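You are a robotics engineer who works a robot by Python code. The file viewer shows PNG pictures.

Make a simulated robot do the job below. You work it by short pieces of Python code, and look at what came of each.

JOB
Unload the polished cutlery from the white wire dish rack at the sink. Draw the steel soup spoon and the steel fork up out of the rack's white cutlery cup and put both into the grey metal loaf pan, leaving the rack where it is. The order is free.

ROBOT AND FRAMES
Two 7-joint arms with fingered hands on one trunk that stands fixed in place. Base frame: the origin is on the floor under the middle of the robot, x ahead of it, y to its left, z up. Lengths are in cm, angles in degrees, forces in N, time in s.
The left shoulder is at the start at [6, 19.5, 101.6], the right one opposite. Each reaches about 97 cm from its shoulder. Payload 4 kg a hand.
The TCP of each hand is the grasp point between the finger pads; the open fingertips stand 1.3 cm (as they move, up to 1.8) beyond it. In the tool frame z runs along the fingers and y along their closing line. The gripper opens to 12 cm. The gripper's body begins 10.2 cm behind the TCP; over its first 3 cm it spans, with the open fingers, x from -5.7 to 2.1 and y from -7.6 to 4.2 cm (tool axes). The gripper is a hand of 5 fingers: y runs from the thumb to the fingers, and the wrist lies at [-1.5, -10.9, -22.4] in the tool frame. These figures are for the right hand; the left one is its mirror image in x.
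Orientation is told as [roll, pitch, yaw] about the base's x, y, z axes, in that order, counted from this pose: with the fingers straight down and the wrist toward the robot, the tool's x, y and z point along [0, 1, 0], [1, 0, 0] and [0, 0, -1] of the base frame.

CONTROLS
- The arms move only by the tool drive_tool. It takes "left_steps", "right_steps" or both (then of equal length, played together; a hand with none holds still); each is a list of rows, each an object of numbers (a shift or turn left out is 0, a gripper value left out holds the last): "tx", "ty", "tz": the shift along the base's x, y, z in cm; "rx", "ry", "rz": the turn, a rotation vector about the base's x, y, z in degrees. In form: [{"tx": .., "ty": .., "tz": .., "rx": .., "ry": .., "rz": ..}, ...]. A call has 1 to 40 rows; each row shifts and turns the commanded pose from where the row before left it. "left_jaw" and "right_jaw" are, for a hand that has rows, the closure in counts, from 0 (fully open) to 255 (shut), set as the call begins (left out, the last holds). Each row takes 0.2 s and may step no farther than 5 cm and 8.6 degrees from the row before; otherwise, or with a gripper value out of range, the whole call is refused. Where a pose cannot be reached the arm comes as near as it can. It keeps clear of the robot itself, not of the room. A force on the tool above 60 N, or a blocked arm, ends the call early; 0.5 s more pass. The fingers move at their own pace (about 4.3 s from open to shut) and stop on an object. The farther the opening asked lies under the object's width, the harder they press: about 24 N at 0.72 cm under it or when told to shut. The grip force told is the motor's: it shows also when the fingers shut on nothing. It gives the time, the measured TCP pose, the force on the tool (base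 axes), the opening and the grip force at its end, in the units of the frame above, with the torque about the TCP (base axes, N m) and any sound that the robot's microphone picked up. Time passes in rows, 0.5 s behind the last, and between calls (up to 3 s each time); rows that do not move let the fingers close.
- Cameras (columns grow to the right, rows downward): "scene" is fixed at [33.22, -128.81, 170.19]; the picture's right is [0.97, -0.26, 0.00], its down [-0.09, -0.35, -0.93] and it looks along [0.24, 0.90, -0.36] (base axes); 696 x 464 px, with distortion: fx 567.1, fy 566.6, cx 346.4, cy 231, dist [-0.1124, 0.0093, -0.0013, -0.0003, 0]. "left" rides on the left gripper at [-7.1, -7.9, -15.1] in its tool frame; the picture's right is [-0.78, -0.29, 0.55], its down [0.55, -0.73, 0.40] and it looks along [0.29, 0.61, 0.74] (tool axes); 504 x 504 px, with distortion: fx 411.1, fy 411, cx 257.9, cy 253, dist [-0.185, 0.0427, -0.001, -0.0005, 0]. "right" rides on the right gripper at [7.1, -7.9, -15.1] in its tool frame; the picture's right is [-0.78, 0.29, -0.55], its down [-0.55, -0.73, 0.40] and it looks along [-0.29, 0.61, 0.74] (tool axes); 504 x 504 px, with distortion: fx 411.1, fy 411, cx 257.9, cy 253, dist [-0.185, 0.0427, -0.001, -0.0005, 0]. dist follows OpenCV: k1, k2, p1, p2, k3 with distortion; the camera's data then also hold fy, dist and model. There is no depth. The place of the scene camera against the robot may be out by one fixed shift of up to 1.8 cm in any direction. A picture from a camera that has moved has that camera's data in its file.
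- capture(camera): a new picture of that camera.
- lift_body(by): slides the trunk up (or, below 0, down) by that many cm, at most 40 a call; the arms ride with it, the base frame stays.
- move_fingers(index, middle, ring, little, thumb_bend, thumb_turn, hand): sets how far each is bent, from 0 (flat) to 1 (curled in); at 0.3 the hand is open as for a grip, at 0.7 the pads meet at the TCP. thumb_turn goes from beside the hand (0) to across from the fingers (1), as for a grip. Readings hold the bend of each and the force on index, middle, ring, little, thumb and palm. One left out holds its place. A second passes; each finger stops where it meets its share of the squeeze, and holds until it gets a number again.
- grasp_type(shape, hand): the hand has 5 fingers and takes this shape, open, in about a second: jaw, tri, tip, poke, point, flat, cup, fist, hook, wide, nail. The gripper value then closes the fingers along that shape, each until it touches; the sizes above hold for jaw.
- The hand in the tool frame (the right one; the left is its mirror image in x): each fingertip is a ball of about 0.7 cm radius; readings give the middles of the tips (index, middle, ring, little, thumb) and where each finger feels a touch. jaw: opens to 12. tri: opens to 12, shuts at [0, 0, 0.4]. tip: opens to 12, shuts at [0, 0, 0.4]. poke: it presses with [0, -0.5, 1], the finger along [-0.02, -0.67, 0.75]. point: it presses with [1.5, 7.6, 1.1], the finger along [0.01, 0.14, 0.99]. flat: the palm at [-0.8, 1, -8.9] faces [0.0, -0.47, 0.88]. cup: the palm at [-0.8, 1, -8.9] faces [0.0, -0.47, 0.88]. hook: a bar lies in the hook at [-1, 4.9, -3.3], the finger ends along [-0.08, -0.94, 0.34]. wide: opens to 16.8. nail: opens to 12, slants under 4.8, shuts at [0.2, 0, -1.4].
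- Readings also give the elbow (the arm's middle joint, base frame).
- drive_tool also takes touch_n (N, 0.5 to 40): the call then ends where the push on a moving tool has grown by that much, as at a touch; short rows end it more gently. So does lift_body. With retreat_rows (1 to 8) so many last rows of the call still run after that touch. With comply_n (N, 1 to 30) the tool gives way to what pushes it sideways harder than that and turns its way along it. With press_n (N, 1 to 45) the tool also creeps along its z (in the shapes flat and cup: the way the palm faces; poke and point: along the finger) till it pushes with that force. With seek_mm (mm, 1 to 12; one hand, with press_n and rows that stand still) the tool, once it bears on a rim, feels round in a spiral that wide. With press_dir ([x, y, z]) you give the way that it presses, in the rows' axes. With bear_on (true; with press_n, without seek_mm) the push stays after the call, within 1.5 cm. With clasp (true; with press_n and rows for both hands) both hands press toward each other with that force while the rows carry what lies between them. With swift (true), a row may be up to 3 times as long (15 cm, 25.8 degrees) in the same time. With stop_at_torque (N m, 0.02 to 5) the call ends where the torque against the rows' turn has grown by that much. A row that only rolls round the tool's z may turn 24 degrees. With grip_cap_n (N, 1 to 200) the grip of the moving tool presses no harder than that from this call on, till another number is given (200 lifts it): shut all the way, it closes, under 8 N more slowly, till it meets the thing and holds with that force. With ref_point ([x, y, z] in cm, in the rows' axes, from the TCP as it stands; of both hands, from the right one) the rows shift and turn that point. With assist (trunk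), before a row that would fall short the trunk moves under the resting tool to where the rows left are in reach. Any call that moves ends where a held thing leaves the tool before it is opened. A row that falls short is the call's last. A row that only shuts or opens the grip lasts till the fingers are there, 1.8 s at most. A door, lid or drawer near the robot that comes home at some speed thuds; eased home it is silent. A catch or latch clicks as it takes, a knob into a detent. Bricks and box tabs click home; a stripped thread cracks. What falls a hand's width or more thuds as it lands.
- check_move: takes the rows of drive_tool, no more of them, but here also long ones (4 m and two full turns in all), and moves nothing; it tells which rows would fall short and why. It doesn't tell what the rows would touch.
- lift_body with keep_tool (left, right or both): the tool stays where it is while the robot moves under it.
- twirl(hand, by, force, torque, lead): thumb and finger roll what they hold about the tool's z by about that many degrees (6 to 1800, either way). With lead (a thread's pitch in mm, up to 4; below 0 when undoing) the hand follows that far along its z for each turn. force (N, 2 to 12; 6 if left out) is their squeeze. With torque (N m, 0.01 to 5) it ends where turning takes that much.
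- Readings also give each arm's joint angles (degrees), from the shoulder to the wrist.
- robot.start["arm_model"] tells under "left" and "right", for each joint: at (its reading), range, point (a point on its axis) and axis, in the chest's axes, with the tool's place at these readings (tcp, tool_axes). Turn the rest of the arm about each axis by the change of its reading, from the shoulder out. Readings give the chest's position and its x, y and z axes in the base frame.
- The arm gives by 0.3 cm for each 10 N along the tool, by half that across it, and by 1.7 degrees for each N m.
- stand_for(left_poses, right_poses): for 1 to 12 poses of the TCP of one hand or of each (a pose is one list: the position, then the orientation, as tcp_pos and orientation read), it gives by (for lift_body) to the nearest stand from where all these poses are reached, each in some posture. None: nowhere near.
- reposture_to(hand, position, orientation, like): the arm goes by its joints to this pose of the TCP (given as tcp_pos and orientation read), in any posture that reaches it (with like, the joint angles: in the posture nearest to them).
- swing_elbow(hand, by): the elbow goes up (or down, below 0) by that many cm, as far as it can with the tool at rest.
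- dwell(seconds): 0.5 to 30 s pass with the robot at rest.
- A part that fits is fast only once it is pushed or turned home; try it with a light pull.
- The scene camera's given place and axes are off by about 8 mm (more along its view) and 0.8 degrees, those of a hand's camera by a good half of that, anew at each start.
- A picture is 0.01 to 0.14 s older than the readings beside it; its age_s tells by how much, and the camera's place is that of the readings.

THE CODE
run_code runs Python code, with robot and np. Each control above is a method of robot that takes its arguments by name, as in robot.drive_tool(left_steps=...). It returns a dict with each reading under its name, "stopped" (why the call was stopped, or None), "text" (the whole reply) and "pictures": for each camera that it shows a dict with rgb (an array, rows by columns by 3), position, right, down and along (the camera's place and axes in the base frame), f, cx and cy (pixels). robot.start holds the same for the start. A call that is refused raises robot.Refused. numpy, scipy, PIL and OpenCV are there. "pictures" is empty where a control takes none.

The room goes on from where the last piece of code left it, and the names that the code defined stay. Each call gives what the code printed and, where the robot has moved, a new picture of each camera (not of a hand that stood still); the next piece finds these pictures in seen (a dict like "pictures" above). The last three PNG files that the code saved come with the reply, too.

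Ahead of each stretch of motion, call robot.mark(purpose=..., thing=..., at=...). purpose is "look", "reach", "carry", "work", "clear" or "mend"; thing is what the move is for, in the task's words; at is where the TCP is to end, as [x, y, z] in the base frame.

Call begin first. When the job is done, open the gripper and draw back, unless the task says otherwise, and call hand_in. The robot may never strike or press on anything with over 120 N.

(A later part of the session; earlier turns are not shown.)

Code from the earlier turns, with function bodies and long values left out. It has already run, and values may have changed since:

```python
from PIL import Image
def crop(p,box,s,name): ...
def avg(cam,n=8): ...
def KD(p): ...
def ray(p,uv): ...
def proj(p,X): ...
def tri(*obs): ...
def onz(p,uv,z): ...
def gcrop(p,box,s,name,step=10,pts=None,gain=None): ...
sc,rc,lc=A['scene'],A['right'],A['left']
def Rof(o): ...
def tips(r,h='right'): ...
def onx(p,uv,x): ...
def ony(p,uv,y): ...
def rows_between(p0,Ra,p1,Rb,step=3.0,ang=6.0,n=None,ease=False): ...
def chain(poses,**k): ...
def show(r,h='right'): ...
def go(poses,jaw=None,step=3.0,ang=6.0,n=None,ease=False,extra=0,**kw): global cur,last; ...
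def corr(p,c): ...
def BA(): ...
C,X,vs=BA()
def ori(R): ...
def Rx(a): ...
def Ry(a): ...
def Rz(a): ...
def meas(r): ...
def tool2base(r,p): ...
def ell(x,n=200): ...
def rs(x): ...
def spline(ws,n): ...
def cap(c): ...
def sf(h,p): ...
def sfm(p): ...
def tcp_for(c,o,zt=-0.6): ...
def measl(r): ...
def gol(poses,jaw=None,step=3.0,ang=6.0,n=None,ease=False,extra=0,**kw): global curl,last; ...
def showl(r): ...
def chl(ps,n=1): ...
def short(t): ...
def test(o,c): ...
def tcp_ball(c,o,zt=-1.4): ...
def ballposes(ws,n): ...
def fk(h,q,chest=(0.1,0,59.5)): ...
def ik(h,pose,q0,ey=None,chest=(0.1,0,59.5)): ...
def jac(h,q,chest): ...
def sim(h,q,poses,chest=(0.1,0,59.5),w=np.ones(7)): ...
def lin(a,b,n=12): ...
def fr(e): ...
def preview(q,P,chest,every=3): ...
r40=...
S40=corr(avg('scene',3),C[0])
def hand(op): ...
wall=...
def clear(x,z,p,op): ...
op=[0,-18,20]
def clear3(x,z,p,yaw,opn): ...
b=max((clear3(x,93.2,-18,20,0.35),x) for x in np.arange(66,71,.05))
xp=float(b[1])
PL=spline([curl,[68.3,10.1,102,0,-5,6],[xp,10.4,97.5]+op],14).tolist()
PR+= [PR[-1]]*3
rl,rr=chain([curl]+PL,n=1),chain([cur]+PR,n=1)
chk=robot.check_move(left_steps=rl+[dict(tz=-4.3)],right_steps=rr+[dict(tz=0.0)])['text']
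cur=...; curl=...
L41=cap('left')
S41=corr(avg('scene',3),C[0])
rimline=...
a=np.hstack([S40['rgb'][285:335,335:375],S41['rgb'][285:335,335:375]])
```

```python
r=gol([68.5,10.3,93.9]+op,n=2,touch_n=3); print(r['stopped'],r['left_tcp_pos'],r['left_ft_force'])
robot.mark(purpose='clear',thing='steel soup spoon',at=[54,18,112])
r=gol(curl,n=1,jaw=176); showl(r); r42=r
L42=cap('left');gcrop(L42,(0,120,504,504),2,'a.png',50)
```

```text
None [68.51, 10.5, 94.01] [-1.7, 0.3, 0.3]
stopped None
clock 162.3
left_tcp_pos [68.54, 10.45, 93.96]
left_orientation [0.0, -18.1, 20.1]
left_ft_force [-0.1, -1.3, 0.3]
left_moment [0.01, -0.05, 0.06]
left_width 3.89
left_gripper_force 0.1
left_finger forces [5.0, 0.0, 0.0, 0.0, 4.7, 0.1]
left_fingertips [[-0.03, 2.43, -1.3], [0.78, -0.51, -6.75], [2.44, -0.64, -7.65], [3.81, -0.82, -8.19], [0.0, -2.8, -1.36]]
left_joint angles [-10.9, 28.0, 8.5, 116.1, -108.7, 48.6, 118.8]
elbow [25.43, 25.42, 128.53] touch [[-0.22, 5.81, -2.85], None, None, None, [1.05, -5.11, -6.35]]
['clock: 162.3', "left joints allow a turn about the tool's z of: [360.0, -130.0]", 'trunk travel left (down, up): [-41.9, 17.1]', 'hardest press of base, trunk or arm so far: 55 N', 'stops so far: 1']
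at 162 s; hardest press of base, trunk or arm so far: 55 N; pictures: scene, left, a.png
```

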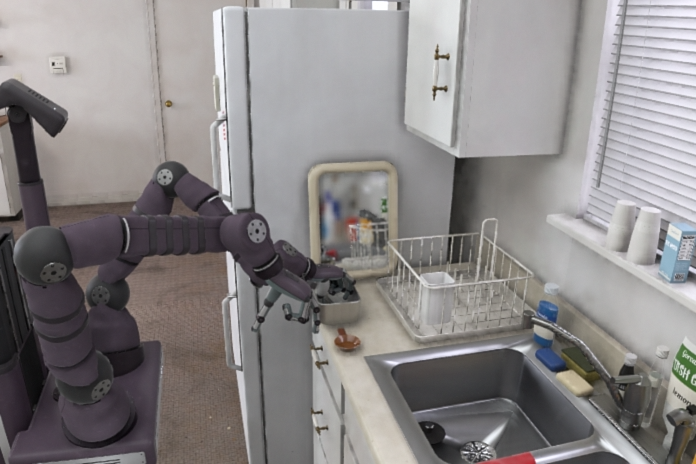

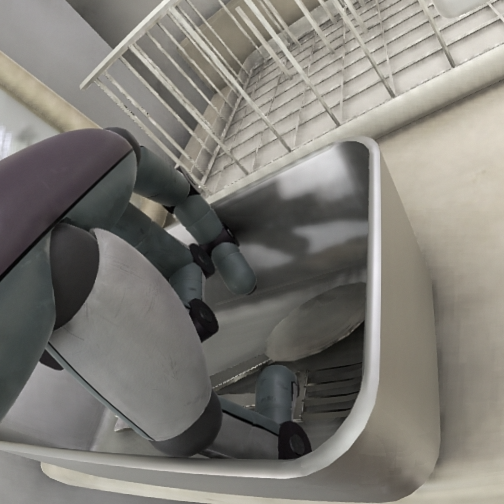

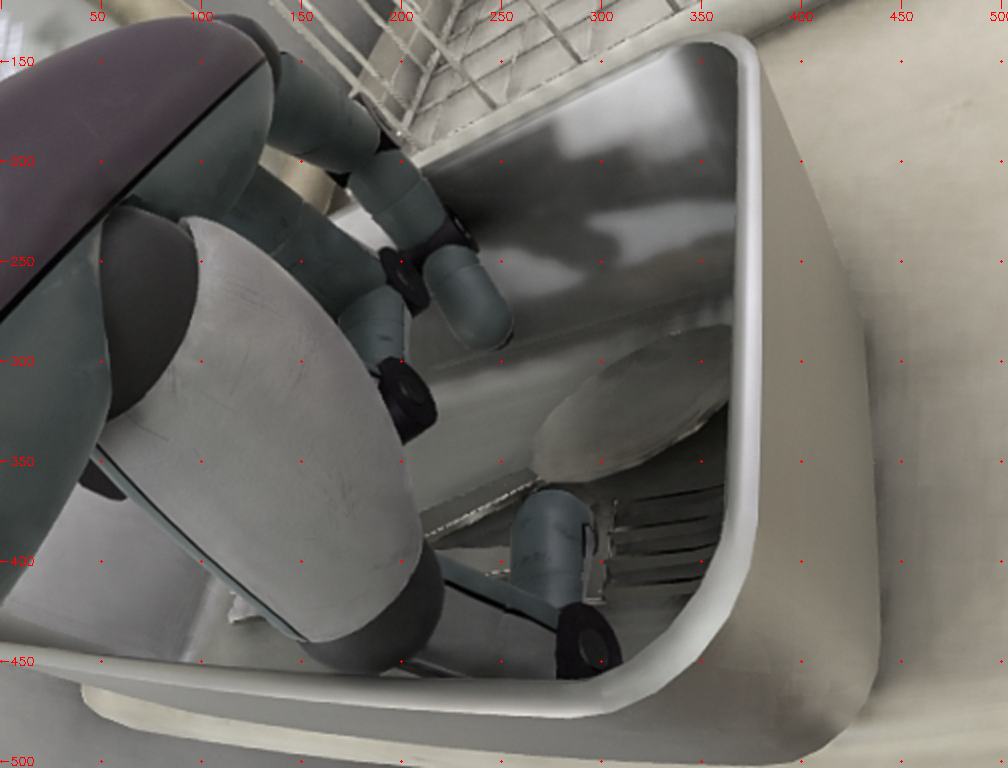

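```python
robot.mark(purpose='clear',thing='steel soup spoon',at=[54,18,112])
r=gol(curl,n=1,jaw=215); print(r['stopped'],r['left_width'],r['left_finger forces'])
if max(r['left_finger forces'])<0.6:
    r=gol([68.2,10.8,101,0,-14,17],n=5,ease=True); print(r['stopped'],r['left_ft_force'],r['left_finger forces'])
    if not r['stopped']:
        P=spline([curl,[64,13,107,0,-8,11],[54,18,112,0,0,0]],12).tolist();chk=short(chl(P));print(chk)
        if chk=='OK': r=gol(P,n=1,jaw=0)
showl(r); r43=r
L43,S43=corr(avg('left',3),C[2]),corr(avg('scene',3),C[0])
gcrop(L43,(0,0,504,504),2,'a.png',50,pts=np.vstack([rimline,X['rack-+'],X['rack--'],X['wire1bot'],X['wire2bot']]))
gcrop({'rgb':np.vstack([sc['rgb'][200:370,280:600],S43['rgb'][200:370,280:600]])},(0,0,320,340),3,'b.png',1000)
df=np.abs(S43['rgb'].astype(int)-sc['rgb'].astype(int)).clip(0,60)*4
Image.fromarray(df.astype(np.uint8)).save('c.png')
```

```text
stopped in row 1 (left hand): the held thing left the tool; the commanded pose is now the measured one 2.74 [0.1, 0.0, 0.0, 0.0, 0.3, 0.1]
None [0.4, 1.2, 0.1] [0.0, 0.0, 0.0, 0.0, 0.0, 0.0]
OK
stopped None
clock 168.0
left_tcp_pos [54.14, 18.08, 111.97]
left_orientation [0.0, -0.1, 0.1]
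left_ft_force [0.3, 0.0, 0.5]
left_moment [-0.03, 0.0, 0.04]
left_width 11.56
left_gripper_force 0.1
left_finger forces [0.0, 0.1, 0.0, 0.0, 0.0, 0.1]
left_fingertips [[-0.04, 6.7, 0.51], [0.85, -0.82, -5.59], [2.41, -1.03, -6.55], [3.68, -1.13, -7.29], [0.0, -6.66, 0.22]]
left_joint angles [-5.8, -2.2, 18.5, 109.3, -39.6, 50.2, 37.7]
elbow [8.02, 30.18, 133.43] touch None
['clock: 168.0', "left joints allow a turn about the tool's z of: [130.0, -110.0]", 'trunk travel left (down, up): [-41.9, 17.1]', 'hardest press of base, trunk or arm so far: 55 N', 'stops so far: 1']
at 169 s; hardest press of base, trunk or arm so far: 55 N; pictures: scene, left, a.png, b.png, c.png
```

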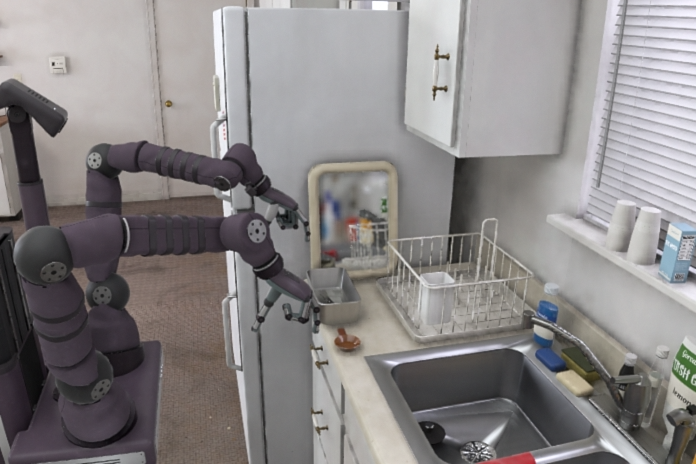

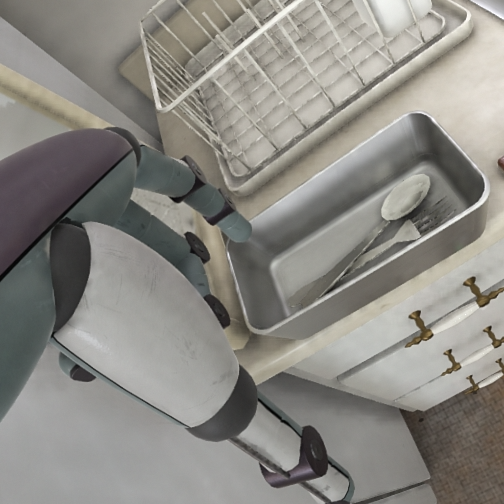

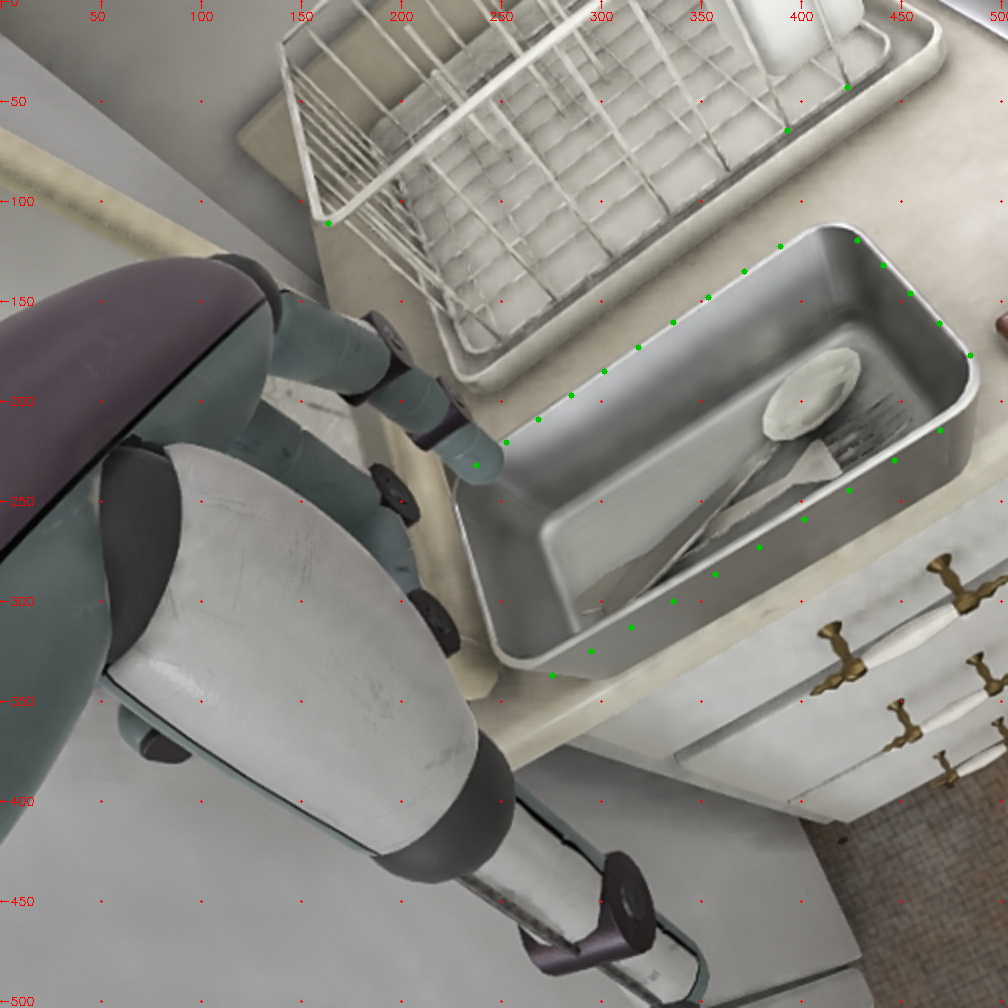

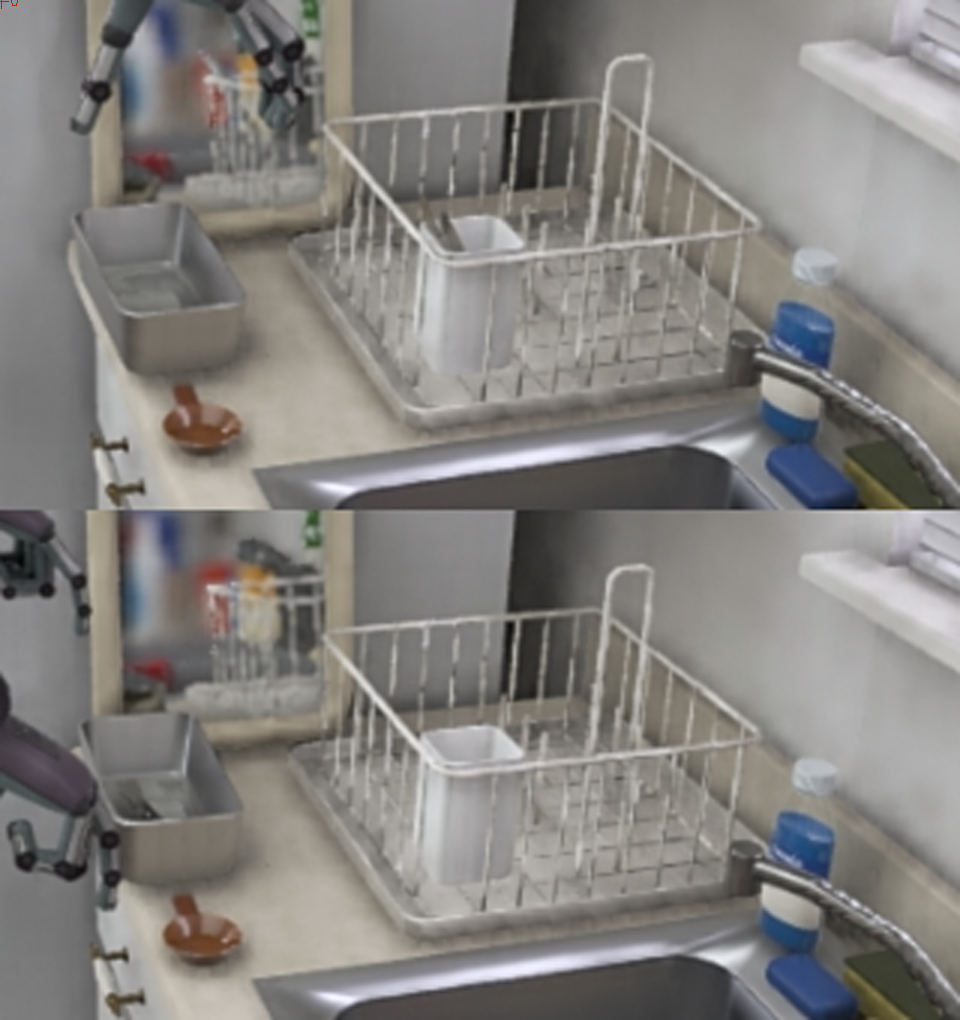

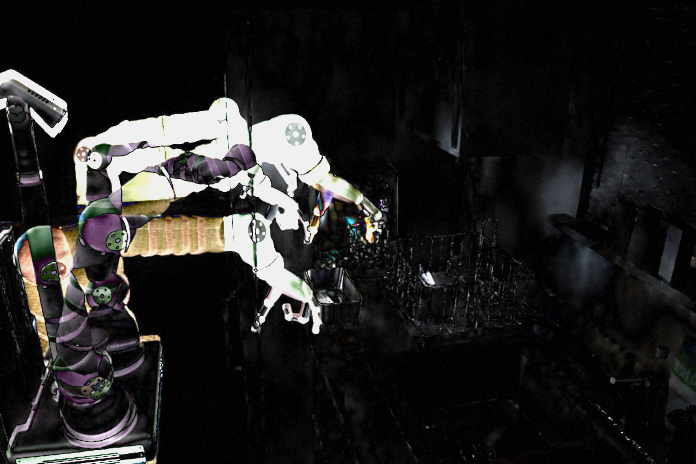

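Request:
hand_in()

```text
Handed in.
```

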